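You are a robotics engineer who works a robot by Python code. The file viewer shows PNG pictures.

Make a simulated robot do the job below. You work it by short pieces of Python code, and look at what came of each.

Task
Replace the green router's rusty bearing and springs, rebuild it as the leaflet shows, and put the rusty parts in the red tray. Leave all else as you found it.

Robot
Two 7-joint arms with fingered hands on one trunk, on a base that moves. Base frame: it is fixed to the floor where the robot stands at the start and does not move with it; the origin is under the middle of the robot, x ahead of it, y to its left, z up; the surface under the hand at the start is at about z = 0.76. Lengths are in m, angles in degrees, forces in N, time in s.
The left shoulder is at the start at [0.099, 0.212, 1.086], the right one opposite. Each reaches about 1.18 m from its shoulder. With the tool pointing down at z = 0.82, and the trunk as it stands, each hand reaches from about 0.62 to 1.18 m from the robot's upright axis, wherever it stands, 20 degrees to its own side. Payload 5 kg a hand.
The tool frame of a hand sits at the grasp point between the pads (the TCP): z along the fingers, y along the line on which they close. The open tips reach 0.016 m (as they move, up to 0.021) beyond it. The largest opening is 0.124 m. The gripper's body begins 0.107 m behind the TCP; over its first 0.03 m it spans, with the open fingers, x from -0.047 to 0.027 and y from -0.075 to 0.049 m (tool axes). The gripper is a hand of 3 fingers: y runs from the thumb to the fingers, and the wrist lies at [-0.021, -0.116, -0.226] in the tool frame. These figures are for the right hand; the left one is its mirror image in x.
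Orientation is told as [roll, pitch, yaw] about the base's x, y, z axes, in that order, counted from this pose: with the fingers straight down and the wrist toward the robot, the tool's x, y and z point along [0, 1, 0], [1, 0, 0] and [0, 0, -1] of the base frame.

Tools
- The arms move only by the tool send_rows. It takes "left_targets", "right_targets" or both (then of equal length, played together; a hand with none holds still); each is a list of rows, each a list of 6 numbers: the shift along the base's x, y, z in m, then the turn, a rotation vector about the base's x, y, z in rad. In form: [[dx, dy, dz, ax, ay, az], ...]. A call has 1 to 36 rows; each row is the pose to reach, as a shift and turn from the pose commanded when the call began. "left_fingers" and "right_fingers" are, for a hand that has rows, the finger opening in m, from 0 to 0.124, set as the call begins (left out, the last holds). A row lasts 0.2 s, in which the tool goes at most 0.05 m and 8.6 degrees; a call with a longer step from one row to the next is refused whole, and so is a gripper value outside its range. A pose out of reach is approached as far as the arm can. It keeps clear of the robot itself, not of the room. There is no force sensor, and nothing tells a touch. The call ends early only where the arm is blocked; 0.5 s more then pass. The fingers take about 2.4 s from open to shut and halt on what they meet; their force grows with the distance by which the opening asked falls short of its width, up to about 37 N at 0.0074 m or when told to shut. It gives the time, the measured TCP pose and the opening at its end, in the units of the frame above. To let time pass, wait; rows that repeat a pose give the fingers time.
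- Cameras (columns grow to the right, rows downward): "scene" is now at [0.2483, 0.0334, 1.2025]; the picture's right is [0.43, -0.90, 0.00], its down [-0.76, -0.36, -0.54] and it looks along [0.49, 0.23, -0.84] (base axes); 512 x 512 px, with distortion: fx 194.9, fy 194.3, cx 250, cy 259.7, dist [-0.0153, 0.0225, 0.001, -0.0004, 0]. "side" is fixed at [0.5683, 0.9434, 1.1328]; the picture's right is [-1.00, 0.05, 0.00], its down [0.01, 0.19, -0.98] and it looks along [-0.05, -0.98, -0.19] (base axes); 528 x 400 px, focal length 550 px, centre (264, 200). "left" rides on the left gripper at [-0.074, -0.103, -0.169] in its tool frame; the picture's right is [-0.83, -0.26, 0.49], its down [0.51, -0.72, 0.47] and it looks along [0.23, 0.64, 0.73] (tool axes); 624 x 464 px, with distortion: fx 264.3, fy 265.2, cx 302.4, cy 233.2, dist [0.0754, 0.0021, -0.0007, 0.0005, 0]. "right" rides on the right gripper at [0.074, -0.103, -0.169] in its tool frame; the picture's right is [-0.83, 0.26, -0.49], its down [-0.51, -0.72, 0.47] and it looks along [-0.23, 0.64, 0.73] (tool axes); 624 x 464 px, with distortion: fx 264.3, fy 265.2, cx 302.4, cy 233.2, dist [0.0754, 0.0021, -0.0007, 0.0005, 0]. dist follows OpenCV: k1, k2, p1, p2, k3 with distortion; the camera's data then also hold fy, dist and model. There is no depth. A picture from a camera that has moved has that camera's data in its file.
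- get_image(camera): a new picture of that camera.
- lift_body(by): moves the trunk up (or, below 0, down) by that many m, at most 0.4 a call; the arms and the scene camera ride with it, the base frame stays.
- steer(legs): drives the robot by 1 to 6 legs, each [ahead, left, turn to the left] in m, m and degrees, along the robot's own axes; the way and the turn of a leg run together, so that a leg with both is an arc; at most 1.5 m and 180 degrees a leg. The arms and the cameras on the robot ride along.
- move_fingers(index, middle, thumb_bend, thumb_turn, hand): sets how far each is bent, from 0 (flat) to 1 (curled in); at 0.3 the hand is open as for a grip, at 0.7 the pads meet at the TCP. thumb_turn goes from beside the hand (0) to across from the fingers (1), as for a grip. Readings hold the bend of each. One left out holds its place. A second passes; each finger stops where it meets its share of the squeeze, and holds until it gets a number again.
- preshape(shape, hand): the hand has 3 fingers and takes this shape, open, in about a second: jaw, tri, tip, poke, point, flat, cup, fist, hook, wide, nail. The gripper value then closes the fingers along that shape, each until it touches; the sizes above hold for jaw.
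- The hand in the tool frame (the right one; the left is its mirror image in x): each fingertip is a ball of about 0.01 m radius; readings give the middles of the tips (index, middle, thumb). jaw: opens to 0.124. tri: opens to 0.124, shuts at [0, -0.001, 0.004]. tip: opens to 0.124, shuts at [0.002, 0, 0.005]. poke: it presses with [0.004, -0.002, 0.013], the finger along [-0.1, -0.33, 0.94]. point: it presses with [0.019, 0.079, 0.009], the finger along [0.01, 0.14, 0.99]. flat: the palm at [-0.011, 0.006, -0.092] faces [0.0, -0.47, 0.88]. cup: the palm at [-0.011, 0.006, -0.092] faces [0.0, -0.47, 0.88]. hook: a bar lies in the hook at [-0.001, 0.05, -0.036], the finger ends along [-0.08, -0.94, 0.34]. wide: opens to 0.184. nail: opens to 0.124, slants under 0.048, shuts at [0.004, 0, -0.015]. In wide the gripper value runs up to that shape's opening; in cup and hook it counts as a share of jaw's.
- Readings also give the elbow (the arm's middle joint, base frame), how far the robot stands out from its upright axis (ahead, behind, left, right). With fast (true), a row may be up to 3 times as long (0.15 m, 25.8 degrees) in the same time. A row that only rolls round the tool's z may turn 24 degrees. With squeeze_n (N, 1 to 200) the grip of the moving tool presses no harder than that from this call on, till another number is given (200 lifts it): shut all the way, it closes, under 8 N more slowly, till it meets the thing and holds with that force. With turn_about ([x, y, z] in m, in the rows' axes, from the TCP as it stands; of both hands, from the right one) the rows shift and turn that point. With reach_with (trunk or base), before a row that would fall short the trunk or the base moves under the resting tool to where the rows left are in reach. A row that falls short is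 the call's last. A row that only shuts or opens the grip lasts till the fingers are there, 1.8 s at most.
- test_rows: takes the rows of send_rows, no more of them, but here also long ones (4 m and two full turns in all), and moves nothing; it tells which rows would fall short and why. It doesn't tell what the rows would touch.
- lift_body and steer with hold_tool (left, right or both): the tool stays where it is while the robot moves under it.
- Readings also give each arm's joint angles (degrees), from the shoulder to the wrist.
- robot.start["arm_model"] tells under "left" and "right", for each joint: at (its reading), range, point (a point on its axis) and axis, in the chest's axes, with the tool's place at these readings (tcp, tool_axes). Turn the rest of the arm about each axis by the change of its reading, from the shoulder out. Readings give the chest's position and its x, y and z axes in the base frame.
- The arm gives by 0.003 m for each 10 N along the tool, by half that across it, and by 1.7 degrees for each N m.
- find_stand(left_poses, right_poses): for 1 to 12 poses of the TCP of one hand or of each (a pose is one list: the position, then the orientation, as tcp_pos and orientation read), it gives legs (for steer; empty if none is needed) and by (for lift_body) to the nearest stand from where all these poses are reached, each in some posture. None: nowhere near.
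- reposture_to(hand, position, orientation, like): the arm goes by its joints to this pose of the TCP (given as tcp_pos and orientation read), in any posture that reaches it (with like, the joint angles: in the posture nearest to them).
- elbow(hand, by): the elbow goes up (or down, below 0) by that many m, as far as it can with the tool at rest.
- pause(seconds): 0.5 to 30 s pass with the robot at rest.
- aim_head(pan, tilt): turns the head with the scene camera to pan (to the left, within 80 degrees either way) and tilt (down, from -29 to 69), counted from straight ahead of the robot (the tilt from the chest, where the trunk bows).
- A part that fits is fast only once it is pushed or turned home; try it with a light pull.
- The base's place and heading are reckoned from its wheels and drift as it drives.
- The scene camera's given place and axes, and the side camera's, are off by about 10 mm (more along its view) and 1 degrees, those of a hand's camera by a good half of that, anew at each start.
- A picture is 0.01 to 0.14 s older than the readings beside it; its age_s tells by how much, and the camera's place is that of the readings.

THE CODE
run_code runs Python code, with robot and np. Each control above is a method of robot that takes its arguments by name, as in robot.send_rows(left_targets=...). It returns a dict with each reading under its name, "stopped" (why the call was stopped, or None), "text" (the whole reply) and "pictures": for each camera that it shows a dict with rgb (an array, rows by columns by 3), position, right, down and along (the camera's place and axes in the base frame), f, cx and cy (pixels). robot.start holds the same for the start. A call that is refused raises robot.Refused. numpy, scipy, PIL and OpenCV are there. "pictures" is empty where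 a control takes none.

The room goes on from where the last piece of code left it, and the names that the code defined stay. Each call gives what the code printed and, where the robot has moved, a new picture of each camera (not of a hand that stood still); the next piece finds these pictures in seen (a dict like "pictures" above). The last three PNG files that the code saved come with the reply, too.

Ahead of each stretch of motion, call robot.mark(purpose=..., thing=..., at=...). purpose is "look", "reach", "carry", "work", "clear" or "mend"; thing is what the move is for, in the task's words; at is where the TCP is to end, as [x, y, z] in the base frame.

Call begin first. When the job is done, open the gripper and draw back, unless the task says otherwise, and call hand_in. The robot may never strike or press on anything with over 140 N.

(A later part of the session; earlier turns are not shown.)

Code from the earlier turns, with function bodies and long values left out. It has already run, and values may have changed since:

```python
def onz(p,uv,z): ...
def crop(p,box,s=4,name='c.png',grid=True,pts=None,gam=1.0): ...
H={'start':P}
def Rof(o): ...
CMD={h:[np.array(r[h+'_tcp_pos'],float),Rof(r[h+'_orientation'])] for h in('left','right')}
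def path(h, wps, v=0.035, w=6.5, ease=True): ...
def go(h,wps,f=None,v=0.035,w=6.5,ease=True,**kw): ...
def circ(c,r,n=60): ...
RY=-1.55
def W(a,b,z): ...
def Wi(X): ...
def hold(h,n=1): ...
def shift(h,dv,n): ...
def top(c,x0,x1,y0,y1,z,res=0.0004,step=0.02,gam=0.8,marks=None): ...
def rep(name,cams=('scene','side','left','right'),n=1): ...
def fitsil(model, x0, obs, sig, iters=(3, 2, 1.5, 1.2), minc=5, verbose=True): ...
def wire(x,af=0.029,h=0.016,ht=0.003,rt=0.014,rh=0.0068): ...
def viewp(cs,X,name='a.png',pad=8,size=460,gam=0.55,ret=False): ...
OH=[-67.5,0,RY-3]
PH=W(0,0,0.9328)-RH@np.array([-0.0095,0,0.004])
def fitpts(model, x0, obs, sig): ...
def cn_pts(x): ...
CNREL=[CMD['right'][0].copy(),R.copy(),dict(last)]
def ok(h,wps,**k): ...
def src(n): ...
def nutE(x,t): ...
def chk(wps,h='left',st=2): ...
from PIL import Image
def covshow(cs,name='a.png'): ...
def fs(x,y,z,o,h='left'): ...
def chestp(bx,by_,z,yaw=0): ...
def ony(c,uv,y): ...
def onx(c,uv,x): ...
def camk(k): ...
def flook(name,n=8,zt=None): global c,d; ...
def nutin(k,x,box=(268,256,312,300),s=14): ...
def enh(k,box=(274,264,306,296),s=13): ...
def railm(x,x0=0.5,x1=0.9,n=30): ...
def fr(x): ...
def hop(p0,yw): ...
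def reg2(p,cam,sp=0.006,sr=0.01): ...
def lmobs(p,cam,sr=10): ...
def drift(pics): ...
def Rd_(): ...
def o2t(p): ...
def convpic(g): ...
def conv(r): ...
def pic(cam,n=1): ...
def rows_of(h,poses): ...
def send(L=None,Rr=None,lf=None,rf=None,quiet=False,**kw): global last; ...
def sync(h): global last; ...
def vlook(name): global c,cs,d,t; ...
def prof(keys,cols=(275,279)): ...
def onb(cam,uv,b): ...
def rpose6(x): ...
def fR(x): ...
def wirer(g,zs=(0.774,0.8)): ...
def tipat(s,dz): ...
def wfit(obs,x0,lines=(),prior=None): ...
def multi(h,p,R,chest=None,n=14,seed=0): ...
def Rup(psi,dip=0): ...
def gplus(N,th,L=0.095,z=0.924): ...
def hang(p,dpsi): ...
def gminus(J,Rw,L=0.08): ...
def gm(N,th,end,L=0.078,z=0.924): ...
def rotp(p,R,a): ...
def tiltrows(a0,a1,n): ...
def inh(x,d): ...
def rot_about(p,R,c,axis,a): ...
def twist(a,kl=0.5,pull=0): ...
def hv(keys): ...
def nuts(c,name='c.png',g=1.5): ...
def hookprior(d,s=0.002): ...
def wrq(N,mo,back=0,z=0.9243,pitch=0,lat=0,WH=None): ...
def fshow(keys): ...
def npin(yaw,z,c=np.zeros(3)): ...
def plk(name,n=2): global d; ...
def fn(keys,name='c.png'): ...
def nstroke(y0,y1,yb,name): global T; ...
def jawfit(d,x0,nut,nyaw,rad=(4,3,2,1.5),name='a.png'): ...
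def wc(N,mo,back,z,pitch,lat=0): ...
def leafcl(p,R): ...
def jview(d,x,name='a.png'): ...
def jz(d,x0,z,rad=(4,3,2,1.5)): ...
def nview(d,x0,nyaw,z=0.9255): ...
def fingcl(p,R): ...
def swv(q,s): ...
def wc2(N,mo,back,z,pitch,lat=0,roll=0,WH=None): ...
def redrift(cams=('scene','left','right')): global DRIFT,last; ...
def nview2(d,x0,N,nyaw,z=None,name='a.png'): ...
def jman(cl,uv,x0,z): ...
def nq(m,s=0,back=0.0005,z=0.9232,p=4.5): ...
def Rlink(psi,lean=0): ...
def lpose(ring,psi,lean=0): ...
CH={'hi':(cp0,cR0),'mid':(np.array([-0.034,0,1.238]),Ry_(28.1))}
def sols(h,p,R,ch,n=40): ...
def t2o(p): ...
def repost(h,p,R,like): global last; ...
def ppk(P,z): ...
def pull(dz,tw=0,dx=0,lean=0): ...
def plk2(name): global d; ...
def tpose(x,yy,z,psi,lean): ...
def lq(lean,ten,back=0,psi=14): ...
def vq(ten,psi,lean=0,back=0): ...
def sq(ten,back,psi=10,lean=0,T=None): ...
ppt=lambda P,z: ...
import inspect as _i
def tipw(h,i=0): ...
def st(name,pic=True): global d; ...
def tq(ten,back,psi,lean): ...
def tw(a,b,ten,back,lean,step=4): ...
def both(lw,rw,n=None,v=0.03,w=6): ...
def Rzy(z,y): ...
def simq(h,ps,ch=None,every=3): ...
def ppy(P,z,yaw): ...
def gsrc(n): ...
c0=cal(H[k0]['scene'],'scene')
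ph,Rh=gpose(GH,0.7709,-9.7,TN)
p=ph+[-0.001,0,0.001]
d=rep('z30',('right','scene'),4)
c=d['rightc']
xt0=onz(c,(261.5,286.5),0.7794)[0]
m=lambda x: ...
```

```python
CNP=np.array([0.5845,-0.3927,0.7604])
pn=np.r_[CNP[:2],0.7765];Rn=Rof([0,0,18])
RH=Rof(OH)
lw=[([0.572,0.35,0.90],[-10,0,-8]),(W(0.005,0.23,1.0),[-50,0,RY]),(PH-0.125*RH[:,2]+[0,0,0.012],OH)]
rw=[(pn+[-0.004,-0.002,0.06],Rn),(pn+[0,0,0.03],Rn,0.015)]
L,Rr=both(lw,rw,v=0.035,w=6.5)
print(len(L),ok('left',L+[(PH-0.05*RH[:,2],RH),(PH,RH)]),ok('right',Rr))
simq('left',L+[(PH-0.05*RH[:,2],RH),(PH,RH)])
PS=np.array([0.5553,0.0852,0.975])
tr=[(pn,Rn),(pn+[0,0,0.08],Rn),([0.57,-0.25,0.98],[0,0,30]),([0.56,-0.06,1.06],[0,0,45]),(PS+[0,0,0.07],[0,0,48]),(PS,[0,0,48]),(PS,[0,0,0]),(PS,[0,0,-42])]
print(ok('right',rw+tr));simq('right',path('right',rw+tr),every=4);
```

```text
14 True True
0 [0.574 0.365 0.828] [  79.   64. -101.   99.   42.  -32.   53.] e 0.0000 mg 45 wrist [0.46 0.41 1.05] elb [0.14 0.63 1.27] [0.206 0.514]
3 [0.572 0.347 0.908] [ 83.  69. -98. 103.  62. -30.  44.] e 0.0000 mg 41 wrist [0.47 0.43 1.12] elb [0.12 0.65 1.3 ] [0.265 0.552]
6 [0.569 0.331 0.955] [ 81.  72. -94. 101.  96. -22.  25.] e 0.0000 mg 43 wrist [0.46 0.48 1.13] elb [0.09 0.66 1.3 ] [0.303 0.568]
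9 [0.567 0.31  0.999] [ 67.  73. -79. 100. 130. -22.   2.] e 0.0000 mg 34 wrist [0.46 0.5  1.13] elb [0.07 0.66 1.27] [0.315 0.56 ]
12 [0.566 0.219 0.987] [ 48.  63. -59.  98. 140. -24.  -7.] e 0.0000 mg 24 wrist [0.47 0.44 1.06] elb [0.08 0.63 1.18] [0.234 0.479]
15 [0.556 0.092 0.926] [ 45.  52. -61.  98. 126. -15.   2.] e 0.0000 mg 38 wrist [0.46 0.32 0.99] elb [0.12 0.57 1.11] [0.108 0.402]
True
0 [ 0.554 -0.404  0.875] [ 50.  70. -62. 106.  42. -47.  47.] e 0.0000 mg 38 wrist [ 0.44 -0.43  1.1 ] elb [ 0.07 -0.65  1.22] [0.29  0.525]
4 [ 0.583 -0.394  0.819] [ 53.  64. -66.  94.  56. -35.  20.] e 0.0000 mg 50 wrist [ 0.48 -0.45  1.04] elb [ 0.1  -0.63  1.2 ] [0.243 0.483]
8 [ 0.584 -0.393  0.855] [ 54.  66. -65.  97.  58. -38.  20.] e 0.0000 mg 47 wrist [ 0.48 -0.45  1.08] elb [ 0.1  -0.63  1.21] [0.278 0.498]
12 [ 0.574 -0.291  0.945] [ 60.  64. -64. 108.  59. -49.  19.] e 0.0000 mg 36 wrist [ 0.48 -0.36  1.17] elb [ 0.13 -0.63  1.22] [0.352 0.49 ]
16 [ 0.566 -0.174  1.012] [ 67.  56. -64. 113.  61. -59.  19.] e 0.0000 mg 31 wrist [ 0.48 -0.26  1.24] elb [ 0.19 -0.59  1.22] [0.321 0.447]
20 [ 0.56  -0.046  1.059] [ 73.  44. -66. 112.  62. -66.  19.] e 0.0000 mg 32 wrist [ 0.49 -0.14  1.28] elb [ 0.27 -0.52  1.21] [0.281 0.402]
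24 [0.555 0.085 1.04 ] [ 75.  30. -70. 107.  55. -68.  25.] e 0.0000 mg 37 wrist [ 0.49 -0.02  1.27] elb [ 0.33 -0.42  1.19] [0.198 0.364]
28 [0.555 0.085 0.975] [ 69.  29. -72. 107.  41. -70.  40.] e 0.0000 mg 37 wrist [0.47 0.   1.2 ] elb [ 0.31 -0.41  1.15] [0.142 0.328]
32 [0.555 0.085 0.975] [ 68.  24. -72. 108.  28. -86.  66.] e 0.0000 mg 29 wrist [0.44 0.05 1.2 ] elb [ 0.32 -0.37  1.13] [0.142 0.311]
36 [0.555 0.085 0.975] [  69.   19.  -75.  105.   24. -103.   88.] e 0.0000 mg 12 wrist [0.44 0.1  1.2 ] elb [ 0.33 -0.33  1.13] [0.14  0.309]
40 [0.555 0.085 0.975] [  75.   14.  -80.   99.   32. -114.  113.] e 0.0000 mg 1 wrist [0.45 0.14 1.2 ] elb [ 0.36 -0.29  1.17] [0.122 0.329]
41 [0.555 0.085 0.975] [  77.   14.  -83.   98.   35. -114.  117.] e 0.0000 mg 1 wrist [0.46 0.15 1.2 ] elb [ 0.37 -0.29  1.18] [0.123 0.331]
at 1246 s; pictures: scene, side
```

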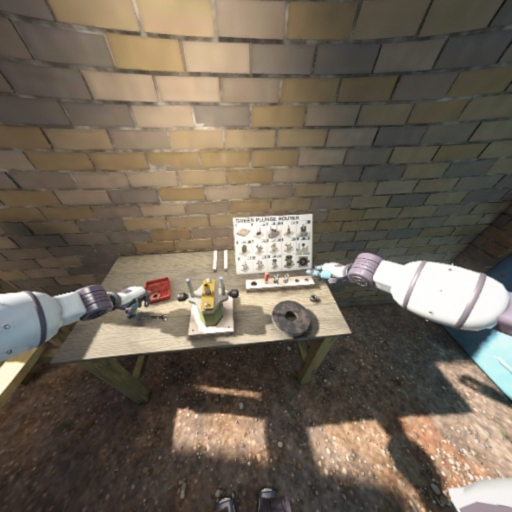

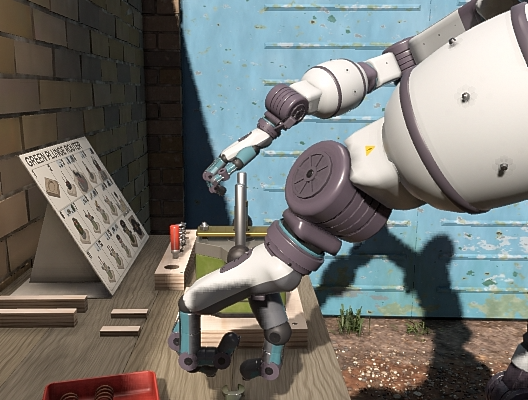

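```python
robot.mark(purpose='reach',thing='collet nut (right hand) and spindle, to hold it still (left hand)',at=[float(v) for v in pn])
last=conv(robot.preshape(shape='tri',hand='right'))
r=send(L,Rr,rf=0.044,squeeze_n=37)
last=conv(robot.move_fingers(index=0.54,middle=0.1,thumb_bend=0.56,thumb_turn=0.94,hand='left'));print(last['left_bend'],last['left_fingertips'])
d=rep('z31',('left','right','side'),3)
c=d['rightc'];pp,RR_=d['rightt'];tips=np.array([(pp+RR_@t) for t in np.array(last['right_fingertips'])]);print(tips)
Image.fromarray(top(c,0.545,0.625,-0.43,-0.355,0.7794,res=0.0001,step=0.01,gam=0.55,marks=list(tips)+[pp])).save('a.png')
```

```text
t 1250.8 stopped None
left [0.5654, 0.2082, 0.9844] [-67.7, 0.0, -4.32] w 0.0249 err mm [-0.   0.8 -1. ] deg [-0.2  0.   0.2] 
   tips [[-0.0054, 0.0218, -0.0147], [0.0129, -0.0054, -0.0575], [-0.003, -0.0234, -0.0161]] q [52.4, 63.4, -65.8, 97.4, 151.2, -21.9, -14.9]
right [0.5854, -0.3932, 0.8068] [0.1, 0.0, 17.88] w 0.044 err mm [ 0.9 -0.5  0.3] deg [ 0.1  0.  -0.1] 
   tips [[0.0128, 0.0314, 0.0051], [-0.0126, 0.03, 0.0045], [-0.0005, -0.0332, 0.0031]] q [52.7, 63.6, -67.4, 92.9, 56.3, -34.4, 19.3]
[0.64, 0.73, 0.55, 0.97] [[-0.0087, 0.0248, -0.0002], [0.0143, 0.0195, -0.0187], [-0.0105, -0.0292, 0.0007]]
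left true tcp [0.5652 0.2048 0.9874] router [0.0062 0.12   0.9874] dev mm [-0.2 -2.6  2. ] deg [-0.2  0.1  0.3]
right true tcp [ 0.5839 -0.3935  0.8076] router [ 0.0412 -0.4776  0.8076] dev mm [-0.6 -0.8  1.1] deg [0.1 0.1 0.1]
[[ 0.6098 -0.3716  0.8025]
 [ 0.6164 -0.3962  0.803 ]
 [ 0.5525 -0.4043  0.8045]]
at 1252 s; pictures: scene, right, left, side, a.png
```

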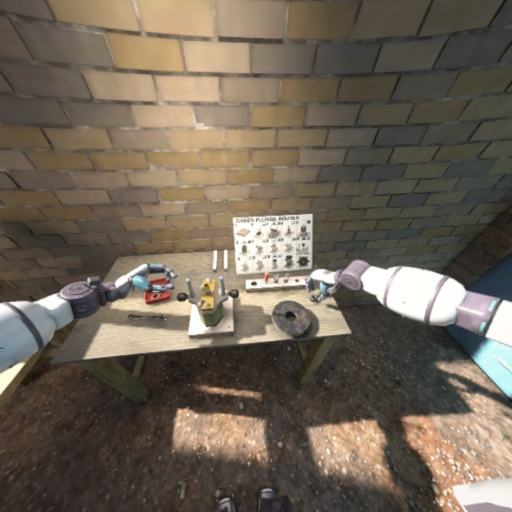

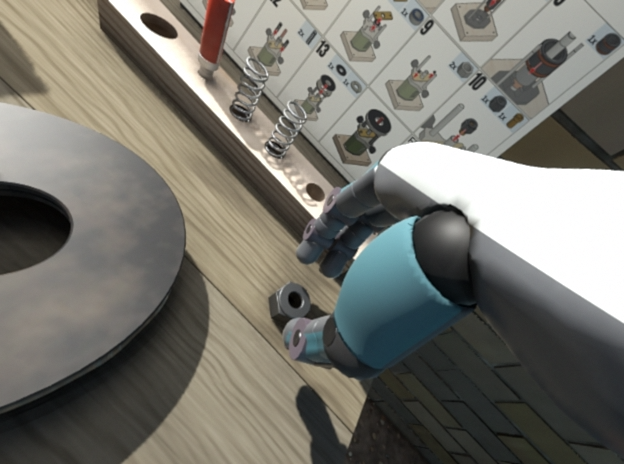

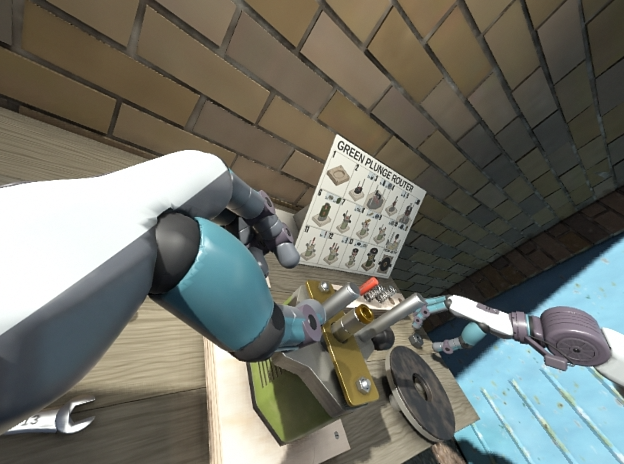

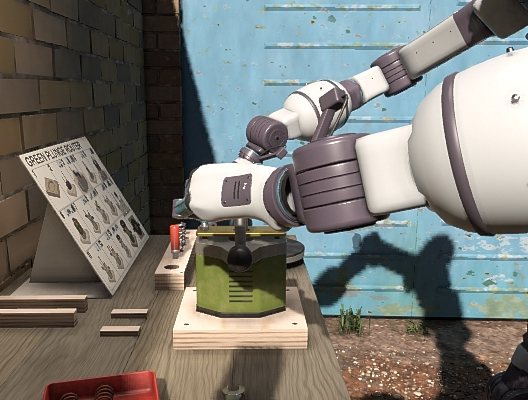

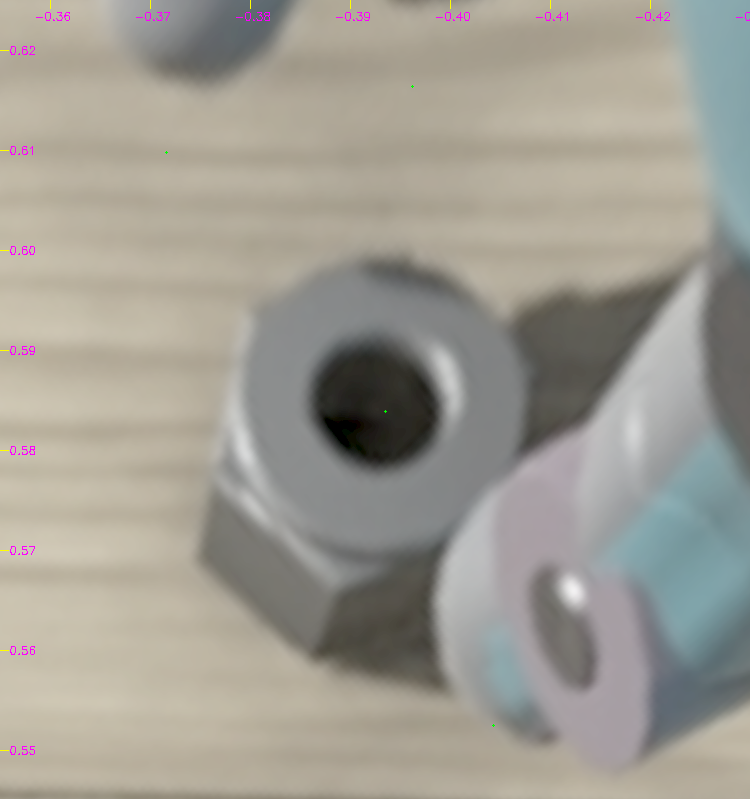

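```python
send(L=[(PH-0.118*RH[:,2]+[0,0,0.008],RH),(PH-0.112*RH[:,2]+[0,0,0.005],RH)],squeeze_n=37,quiet=True)
last=conv(robot.move_fingers(index=0.54,middle=0.1,thumb_bend=0.56,thumb_turn=0.94,hand='left'));print(last['left_bend'],last['left_fingertips'])
p=pn+[0.0008,0.0005,-0.0005]
r=go('right',[(p+[0,0,0.004],Rn,0.012),(p,Rn,0.004)],ease=False)
r=send(Rr=hold('right',1),rf=0.0,squeeze_n=12)
d=rep('z32',('left','right'),2)
crop(d['right'],(250,230,370,350),8,'a.png',gam=0.55);
```

```text
[0.54, 0.15, 0.48, 0.96] [[-0.0082, 0.0338, 0.0055], [0.0155, 0.1051, -0.0048], [-0.0097, -0.034, 0.0039]]
t 1255.6 stopped None
right [0.5856, -0.3932, 0.7758] [0.1, 0.0, 17.88] w 0.0439 err mm [ 0.3 -1.  -0.2] deg [ 0.1  0.  -0.1] 
   tips [[0.0128, 0.0314, 0.0051], [-0.0126, 0.03, 0.0045], [0.0002, -0.0334, 0.0032]] q [51.2, 61.6, -67.6, 89.8, 55.5, -32.2, 18.6]
t 1256.4 stopped None
right [0.5846, -0.393, 0.7766] [0.3, 0.2, 17.98] w 0.0312 err mm [-0.7 -0.8  0.6] deg [ 0.2  0.3 -0. ] 
   tips [[0.0119, 0.0231, 0.0056], [-0.0125, 0.0243, 0.0048], [0.0, -0.0281, 0.0036]] q [51.3, 61.6, -67.6, 89.9, 55.6, -32.4, 18.6]
left true tcp [0.5622 0.1939 0.975 ] router [0.0036 0.109  0.975 ] dev mm [-2.3 -1.6  1.6] deg [-0.1  0.1  0.3]
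right true tcp [ 0.5846 -0.3931  0.7771] router [ 0.0418 -0.4771  0.7771] dev mm [-0.7 -0.9  1.1] deg [0.1 0.2 0.1]
at 1256 s; pictures: scene, right, left, side, a.png
```

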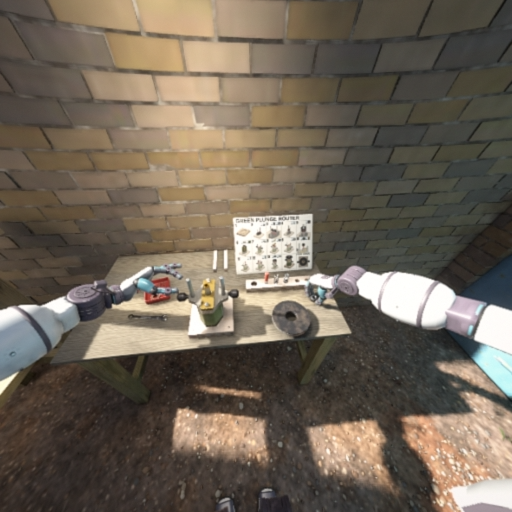

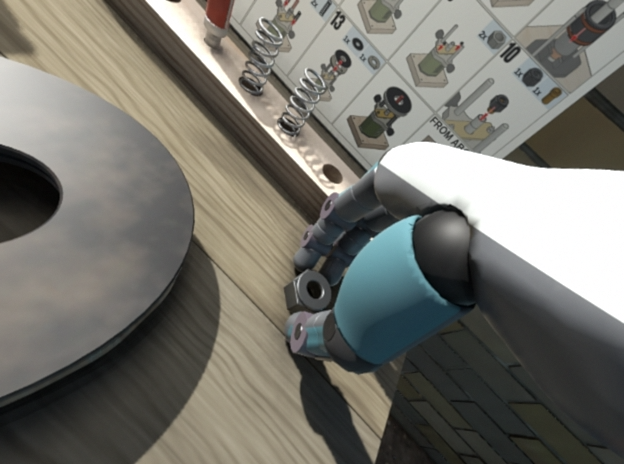

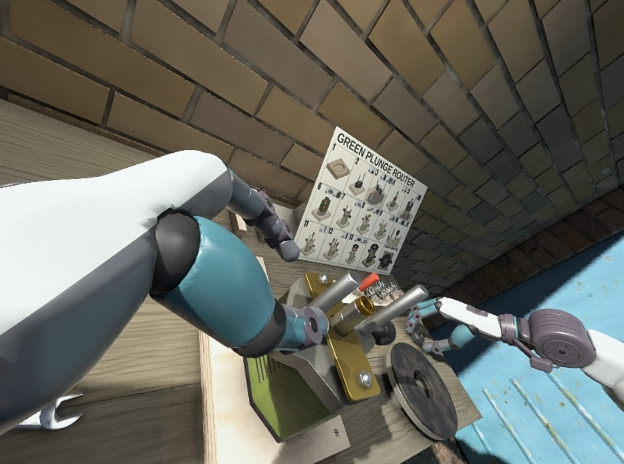

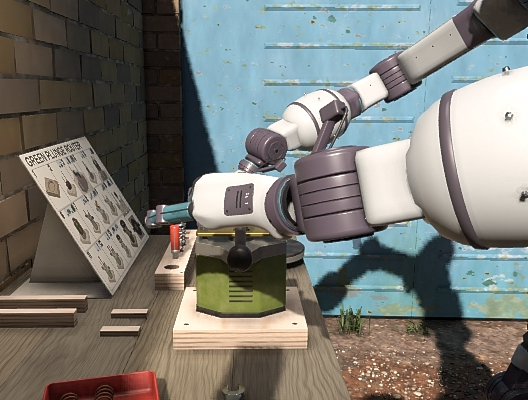

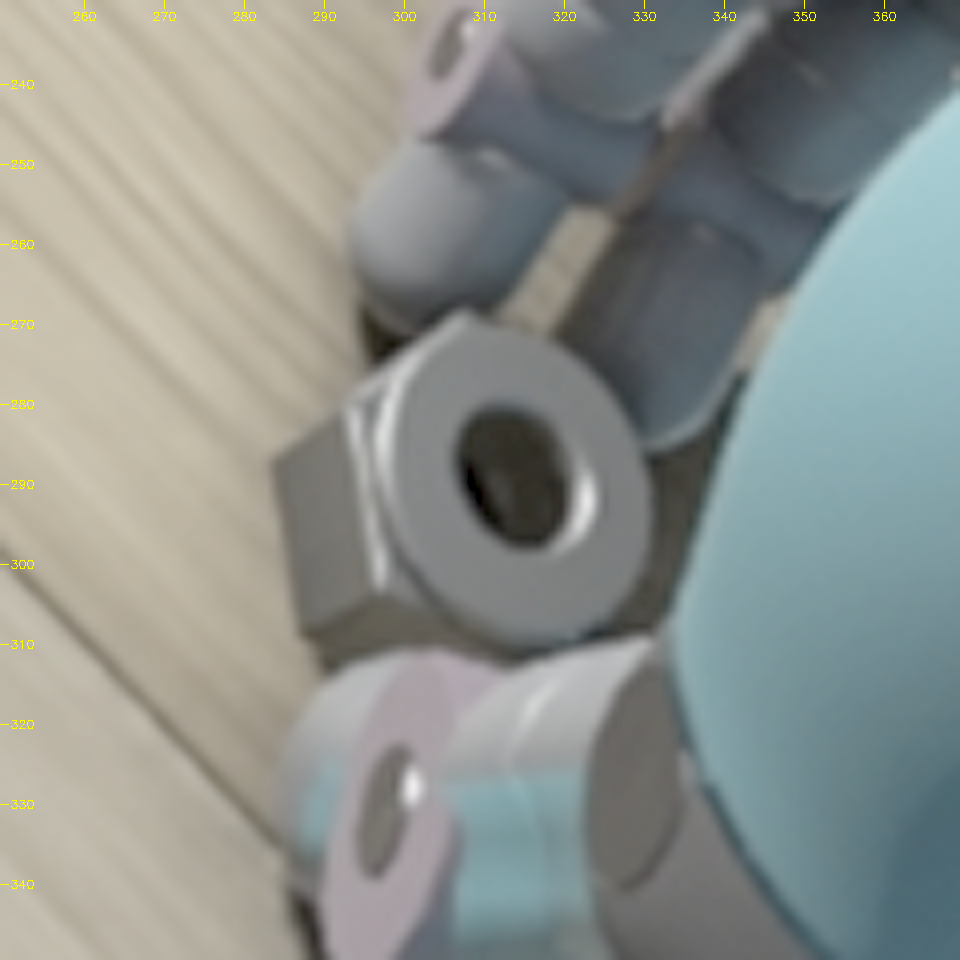

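```python
r=send(Rr=shift('right',[0,0,0.0018],1)*3,rf=0.0,squeeze_n=14)
d=rep('z33',('right',),2)
crop(d['right'],(250,230,370,350),8,'a.png',gam=0.55);
```

```text
t 1257.5 stopped None
right [0.586, -0.3939, 0.7777] [0.2, -0.0, 17.98] w 0.0231 err mm [ 0.7 -1.7 -0.1] deg [ 0.2  0.1 -0. ] 
   tips [[0.0131, 0.02, 0.0054], [-0.0134, 0.0176, 0.0045], [-0.0018, -0.0232, 0.0035]] q [51.3, 61.7, -67.5, 89.9, 55.5, -32.3, 18.6]
right true tcp [ 0.586  -0.393   0.7784] router [ 0.0432 -0.477   0.7784] dev mm [ 0.7 -0.8  0.6] deg [0.2 0.1 0.1]
at 1258 s; pictures: scene, right, side, a.png
```

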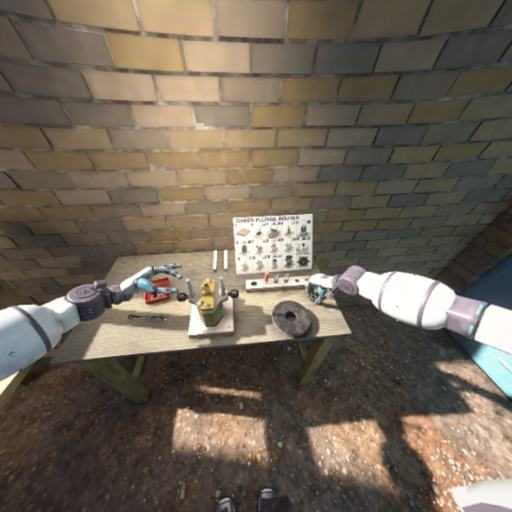

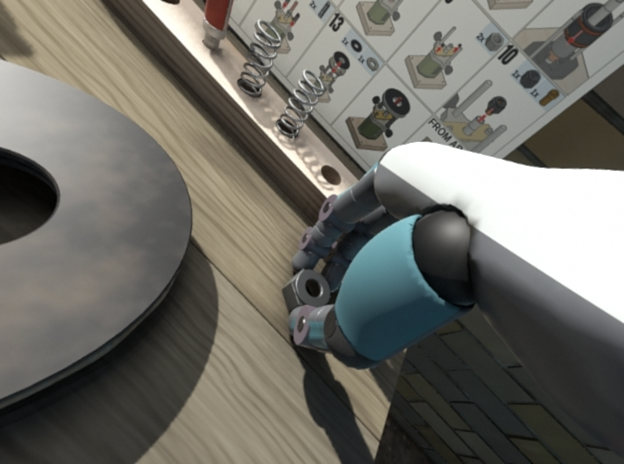

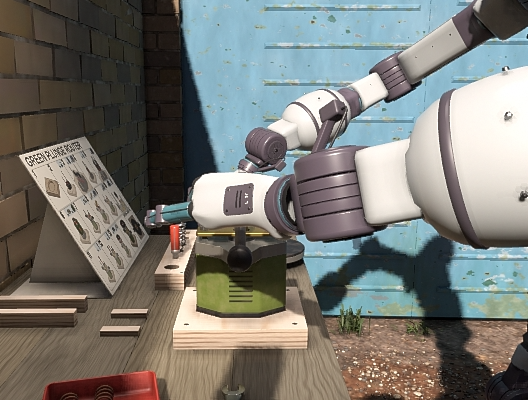

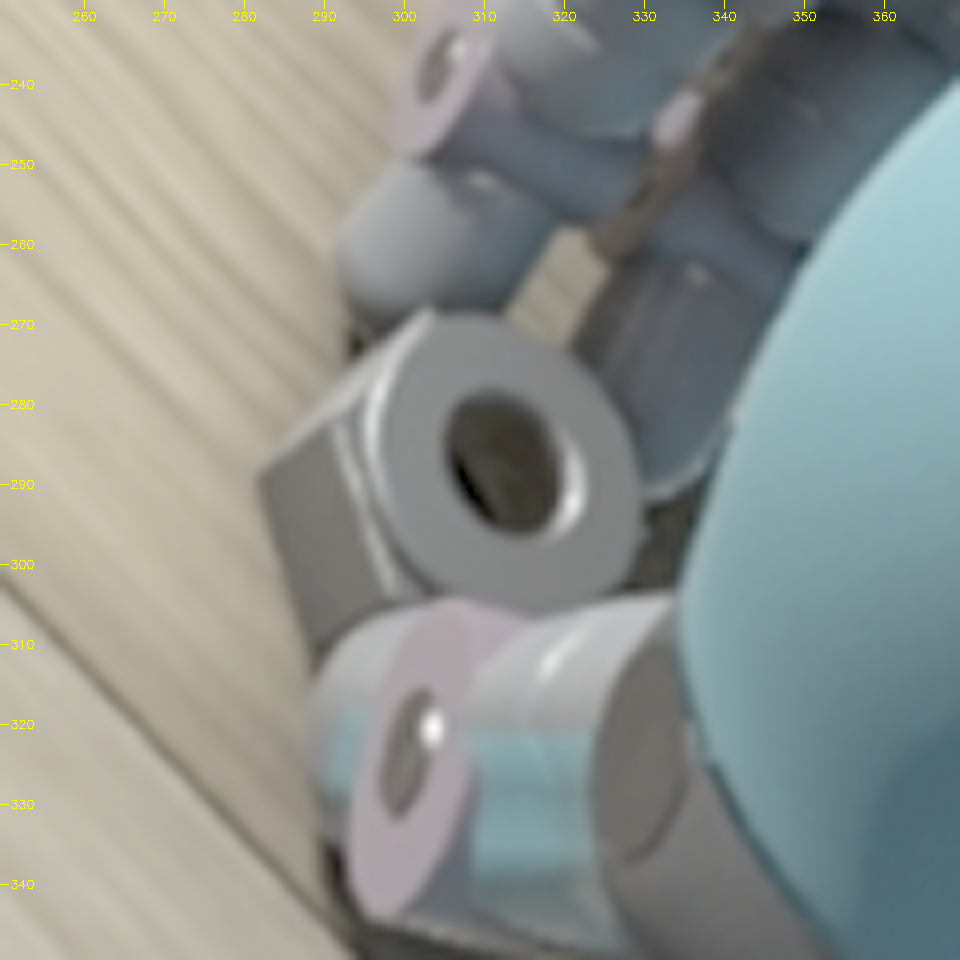

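```python
robot.mark(purpose='carry',thing='collet nut',at=[0.5553,0.0852,0.975])
p0=CMD['right'][0].copy()
rw=[(p0+[0,0,0.012],Rn,0.012),(p0+[0,0.005,0.08],Rn),([0.57,-0.25,0.99],[0,0,28]),([0.56,-0.06,1.065],[0,0,42]),([0.557,0.04,1.06],[0,0,47]),(PS+[0,0,0.05],[0,0,48]),(PS+[0,0,0.03],[0,0,48],0.015)]
Rp=path('right',rw,0.035,6)
Lp=path('left',[(PH-0.05*RH[:,2]+[0.001,0,0.002],RH),(PH-0.02*RH[:,2]+[0.001,0,0.0],RH)],0.014,3)
Lp=hold('left',6)+Lp
print(ok('right',Rp),len(Rp),len(Lp))
r=send(Lp,Rp)
d=rep('z34',('left','right','side'),3)
p,R=d['leftt'];print(Wi(p+np.array(last['left_fingertips'])@R.T))
crop(d['left'],(250,170,420,370),5,'a.png',gam=0.55);crop(d['right'],(220,230,370,380),6,'b.png',gam=0.55);
```

```text
True 23 15
t 1262.5 stopped None
left [0.5584, 0.1103, 0.9334] [-67.7, -0.1, -4.32] w 0.0524 err mm [-0.3 -0.4  0.2] deg [-0.2 -0.1  0.2] 
   tips [[-0.0082, 0.0338, 0.0055], [0.0145, 0.1125, -0.0086], [-0.0097, -0.034, 0.0039]] q [48.5, 54.8, -65.5, 98.1, 137.6, -14.1, -6.7]
right [0.5568, 0.0859, 1.0052] [-0.0, -0.1, 48.08] w 0.0224 err mm [1.5 0.7 0.2] deg [ 0.1 -0.1  0.1] 
   tips [[0.0116, 0.0196, 0.0041], [-0.0124, 0.0165, 0.004], [-0.0006, -0.0228, 0.0034]] q [72.6, 29.9, -71.6, 105.8, 52.7, -65.3, 24.6]
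left true tcp [0.5578 0.1093 0.9342] router [0.0014 0.0243 0.9342] dev mm [-0.9 -1.4  1. ] deg [-0.1  0.   0.3]
right true tcp [0.5563 0.0859 1.005 ] router [0.0005 0.0009 1.005 ] dev mm [ 1.   0.7 -0. ] deg [ 0.1 -0.2  0.1]
[[ 0.0348  0.0145  0.9397]
 [ 0.1145  0.0324  0.924 ]
 [-0.0329  0.0187  0.9417]]
at 1263 s; pictures: scene, right, left, side, a.png, b.png
```

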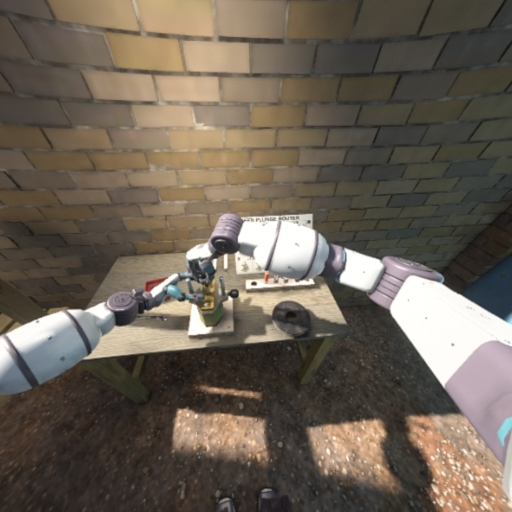

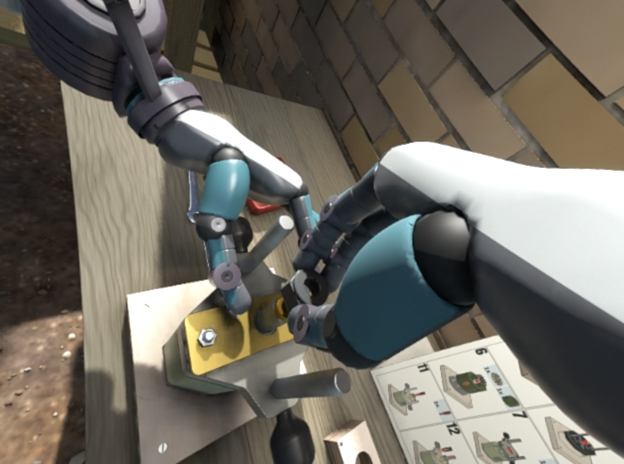

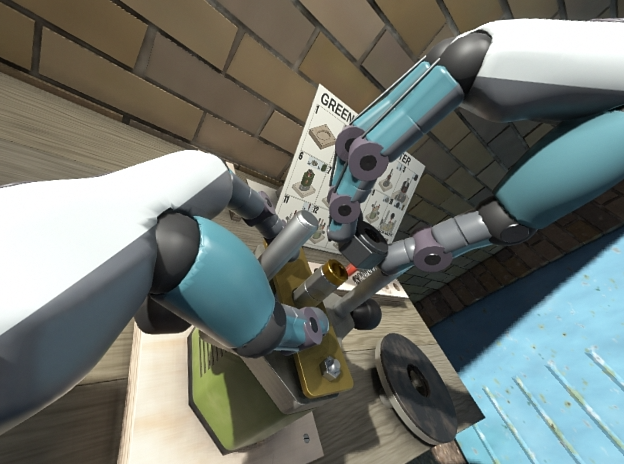

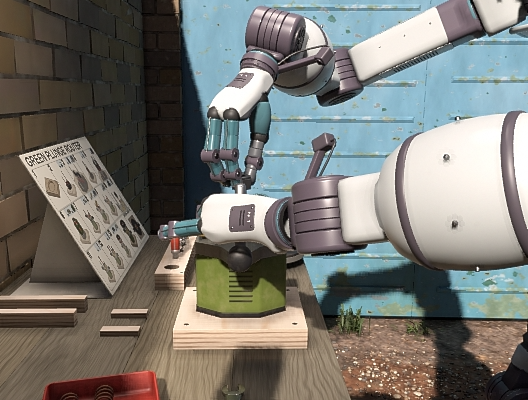

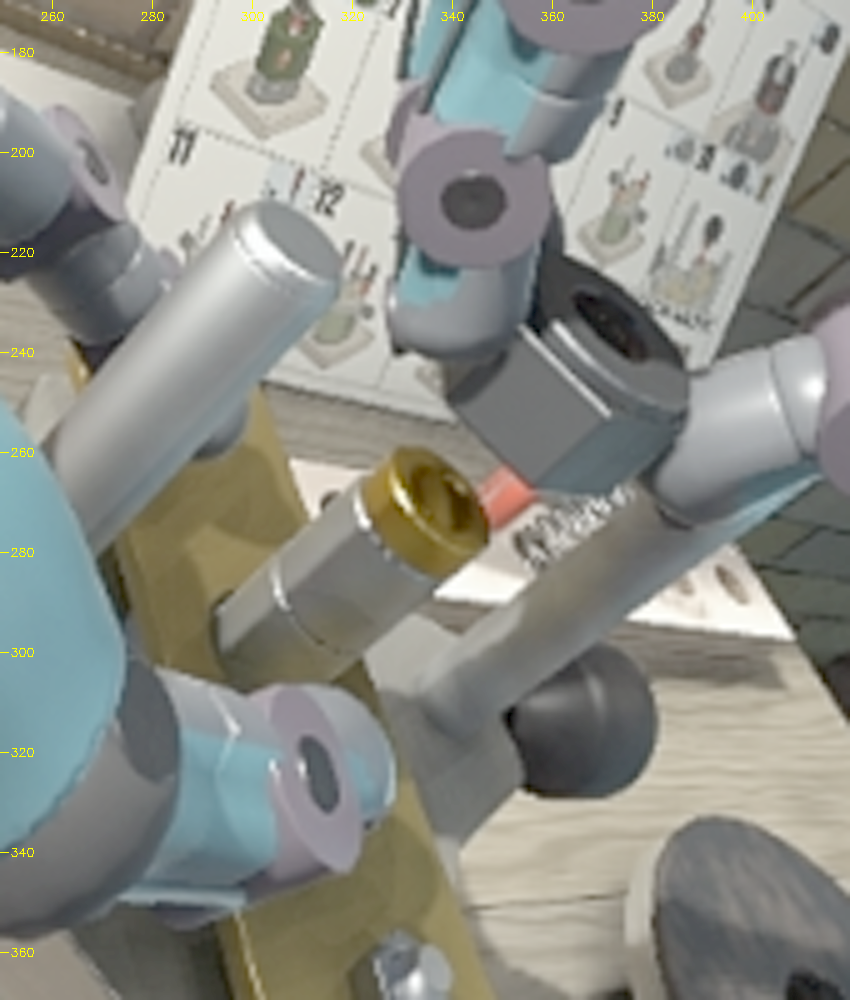

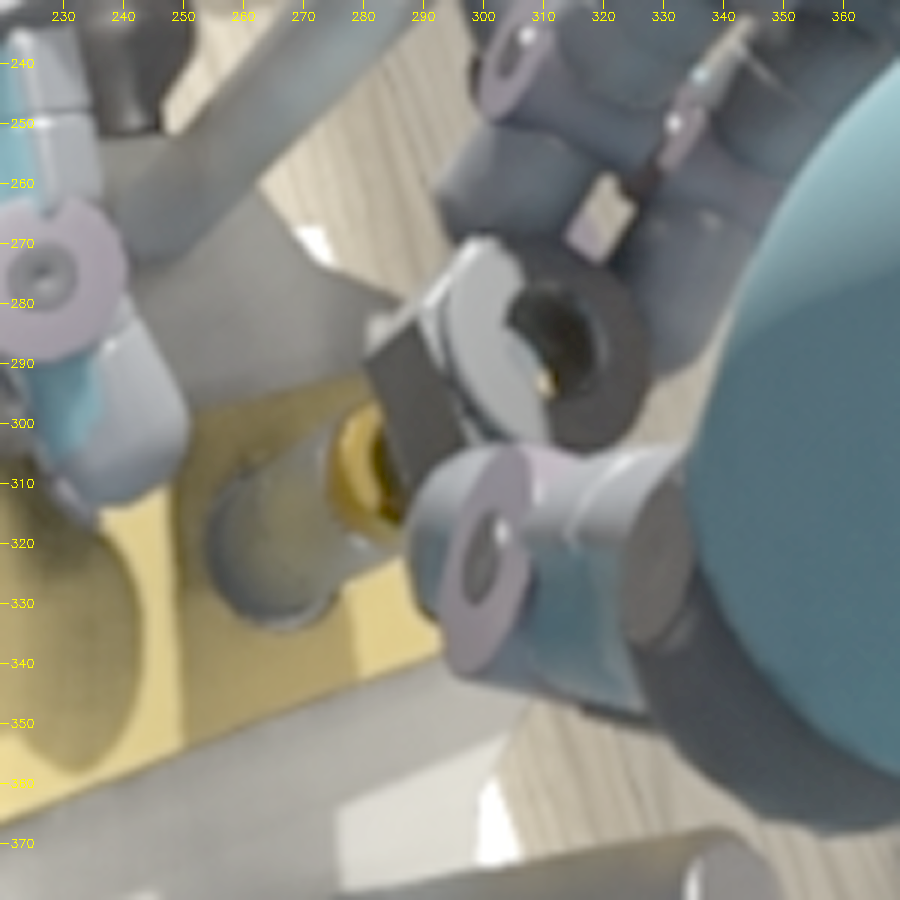

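```python
cl,cr=d['leftc'],d['rightc']
bot=list(range(6));tp=list(range(6,12))
obs=[(cl,(339.5,250),bot),(cl,(357,267.7),bot),(cl,(353.7,234.5),tp),(cl,(371,252.5),tp),(cl,(372.3,234),[12]),(cr,(312.0,286),[12]),(cr,(289.3,283),tp),(cr,(299,269),tp),(cr,(280,290),bot)]
x0=np.r_[d['rightt'][0]-[0,0,0.018]]
res=sorted([fitpts(cn_pts,np.r_[x0,0,0,y_],obs,np.array([.005]*3+[.2,.2,30])) for y_ in(0,15,30,45)],key=lambda t:t[1])
xc=res[0][0];print(xc[:3],np.degrees(xc[3:5]),xc[5],res[0][2].round(1))
mc=lambda x:[np.vstack([circ(x,0.0098,36),circ(x-[0,0,0.007],0.0102,36)]),np.vstack([circ(np.r_[x[:2],0.958],0.0105,36),circ(np.r_[x[:2],0.924],0.0105,36)])]
Ct=np.array([0.5553,0.0852,0.968])
viewp([cl,cr],np.vstack([wire(xc),circ(Ct,0.0095,30),circ(Ct-[0,0,0.008],0.010,30),circ(np.r_[Ct[:2],0.921],0.0105,30)]),size=800)
```

```text
[0.5534 0.0866 0.99  ] [-4.8834  0.2587] 32.359037793046795 [-0.  -0.1 -0.  -0.8 -0.1  0.4  1.3  0.  -0.4  0.4 -0.5  0.2 -0.1 -0.4  0.9 -1.   0.1  1.4]
at 1263 s; pictures: a.png
```

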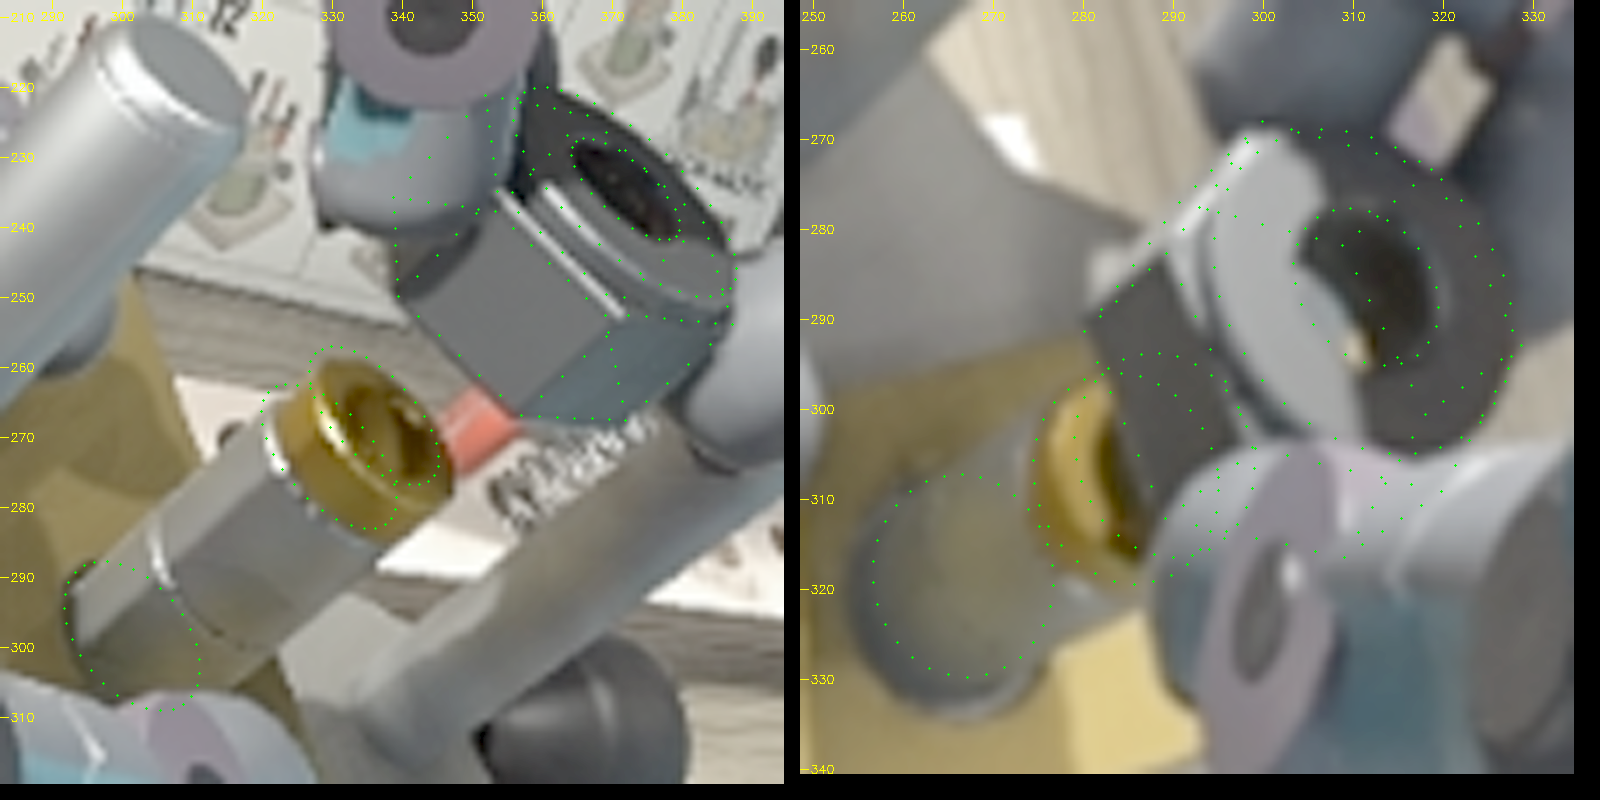

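```python
pl=CMD['left'][0]+0.0185*RH[:,2]+[-0.0012,0,-0.0005]
robot.mark(purpose='reach',thing='spindle, to hold it still',at=[float(v) for v in pl])
r=go('left',[(pl,RH)],v=0.007,ease=False,squeeze_n=200,quiet=True)
last=conv(robot.move_fingers(index=0.76,thumb_bend=0.76,hand='left'));print(last['left_bend'],last['left_fingertips'])
d=rep('z35',('left','right'),4)
p,R=d['leftt'];print(Wi(p+np.array(last['left_fingertips'])@R.T))
cl,cr=d['leftc'],d['rightc']
A=crop(cl,(270,200,400,330),7,None,gam=0.55);B=crop(cr,(230,245,360,375),7,None,gam=0.55)
Image.fromarray(A).save('a.png');Image.fromarray(B).save('b.png')
```

```text
[0.64, 0.1, 0.71, 0.97] [[-0.0098, 0.0202, 0.0031], [0.0145, 0.1125, -0.0086], [-0.0111, -0.0147, 0.0053]]
left true tcp [0.5543 0.0919 0.926 ] router [-0.0016  0.0069  0.926 ] dev mm [-1.9 -1.8  0.3] deg [-0.  -0.   0.2]
right true tcp [0.5567 0.0859 1.0053] router [0.0009 0.001  1.0053] dev mm [1.4 0.7 0.3] deg [ 0.1 -0.2  0.1]
[[ 0.0182 -0.0007  0.9338]
 [ 0.1114  0.0148  0.9159]
 [-0.0168 -0.0015  0.9342]]
at 1265 s; pictures: scene, right, left, side, a.png, b.png
```

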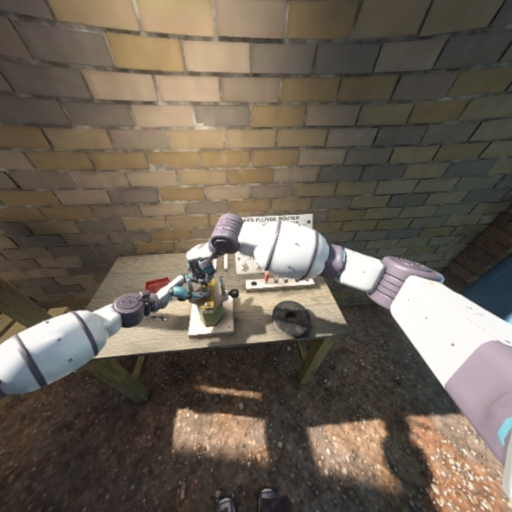

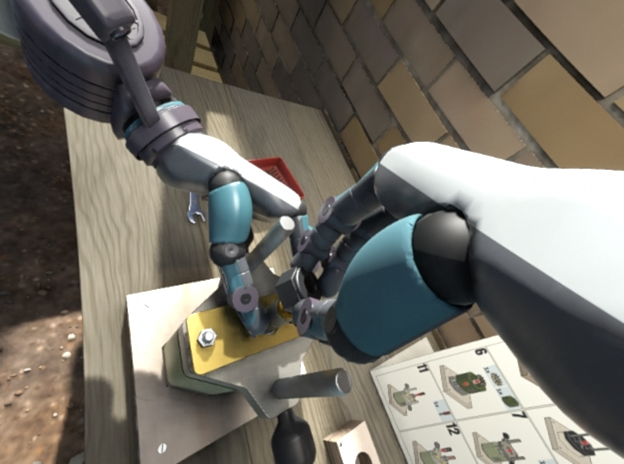

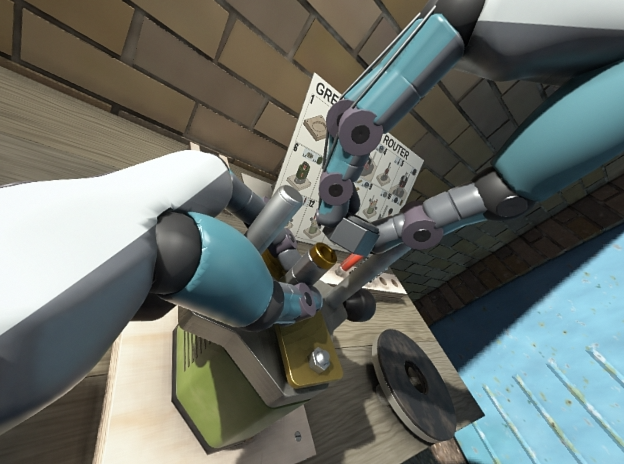

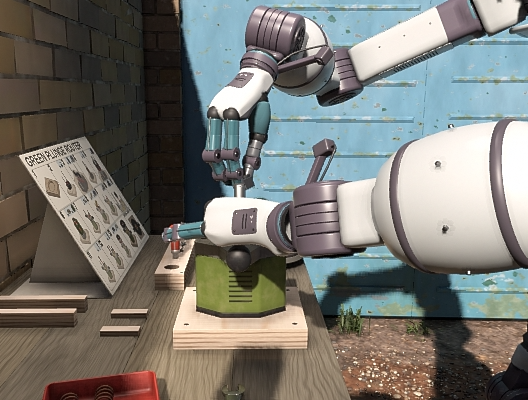

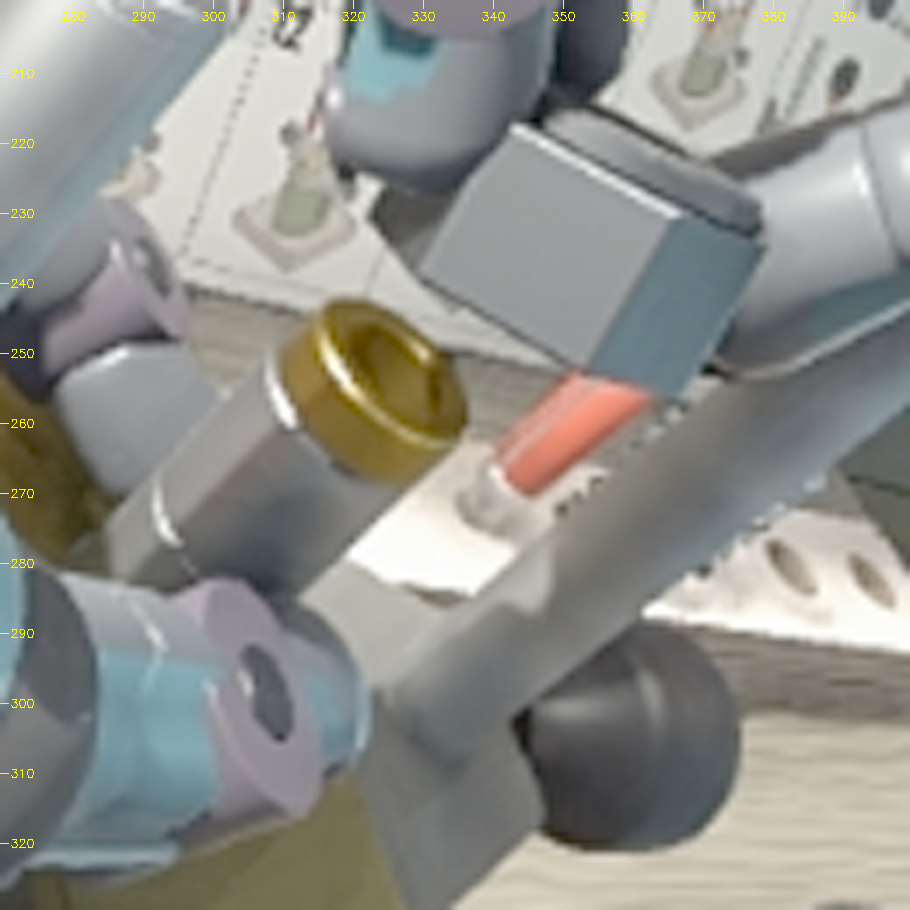

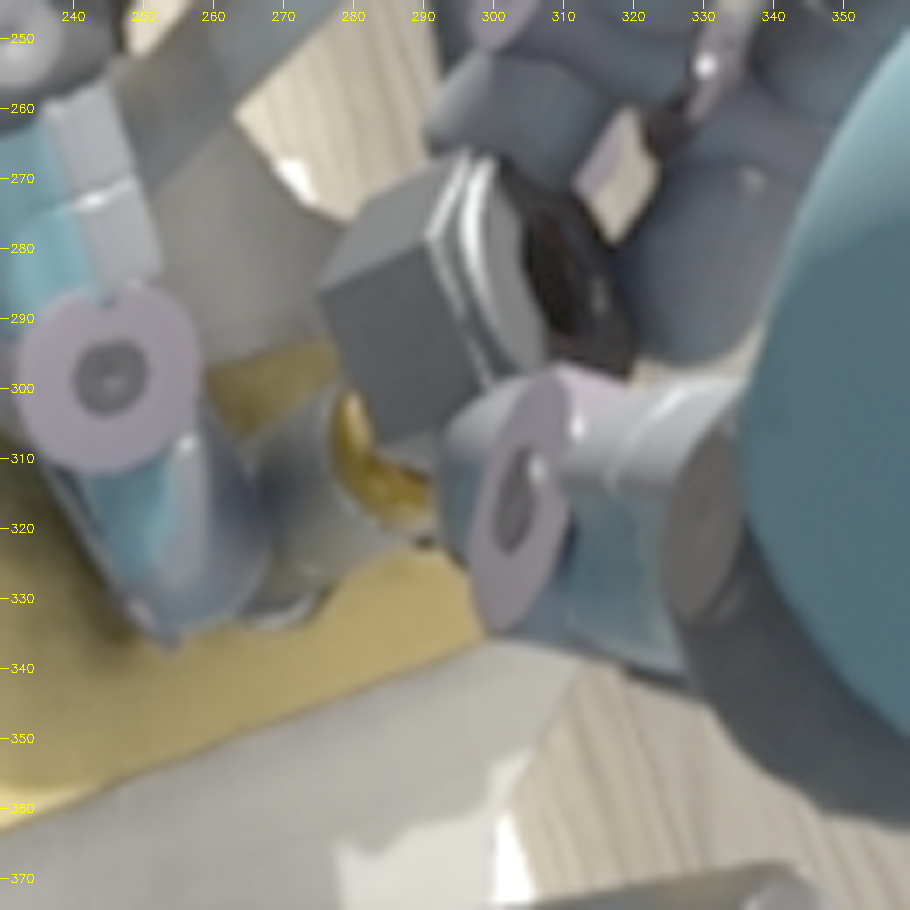

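```python
print(last['right_fingertips'],last['right_gripper_width'])
obs=[(cl,(329.3,238.7),bot),(cl,(352.5,252.3),bot),(cl,(365.5,256.5),bot),(cl,(342.5,217.5),tp),(cl,(366.5,230.5),tp),(cl,(378.5,235),tp),(cr,(275,286),bot),(cr,(284,308.5),bot),(cr,(290.5,278),tp),(cr,(296.5,266),tp),(cr,(310.5,285.5),[12])]
res=sorted([fitpts(cn_pts,np.r_[x0,0,0.3,y_],obs,np.array([.005]*3+[.5,.5,30])) for y_ in(0,15,30,45)],key=lambda t:t[1])
xc=res[0][0];print(xc[:3],np.degrees(xc[3:5]),xc[5],res[0][2].round(1))
Ct=np.array([0.5563,0.0845,0.968])
viewp([cl,cr],np.vstack([wire(xc),circ(Ct,0.0095,30),circ(Ct-[0,0,0.008],0.010,30)]),size=800)
```

```text
[[0.0129, 0.0183, 0.0053], [-0.0123, 0.0117, 0.0027], [-0.0008, -0.0168, 0.0022]] 0.0167
[0.5475 0.0912 0.989 ] [ 3.153 20.272] 36.2892664970099 [-0.1 -0.1  0.   0.4  0.1 -0.7 -0.3 -1.  -0.2 -0.   0.2  0.2 -0.1  0.8 -0.8  0.2  0.4  1.3  0.9 -0.6 -1.5 -0.7]
at 1265 s; pictures: a.png
```

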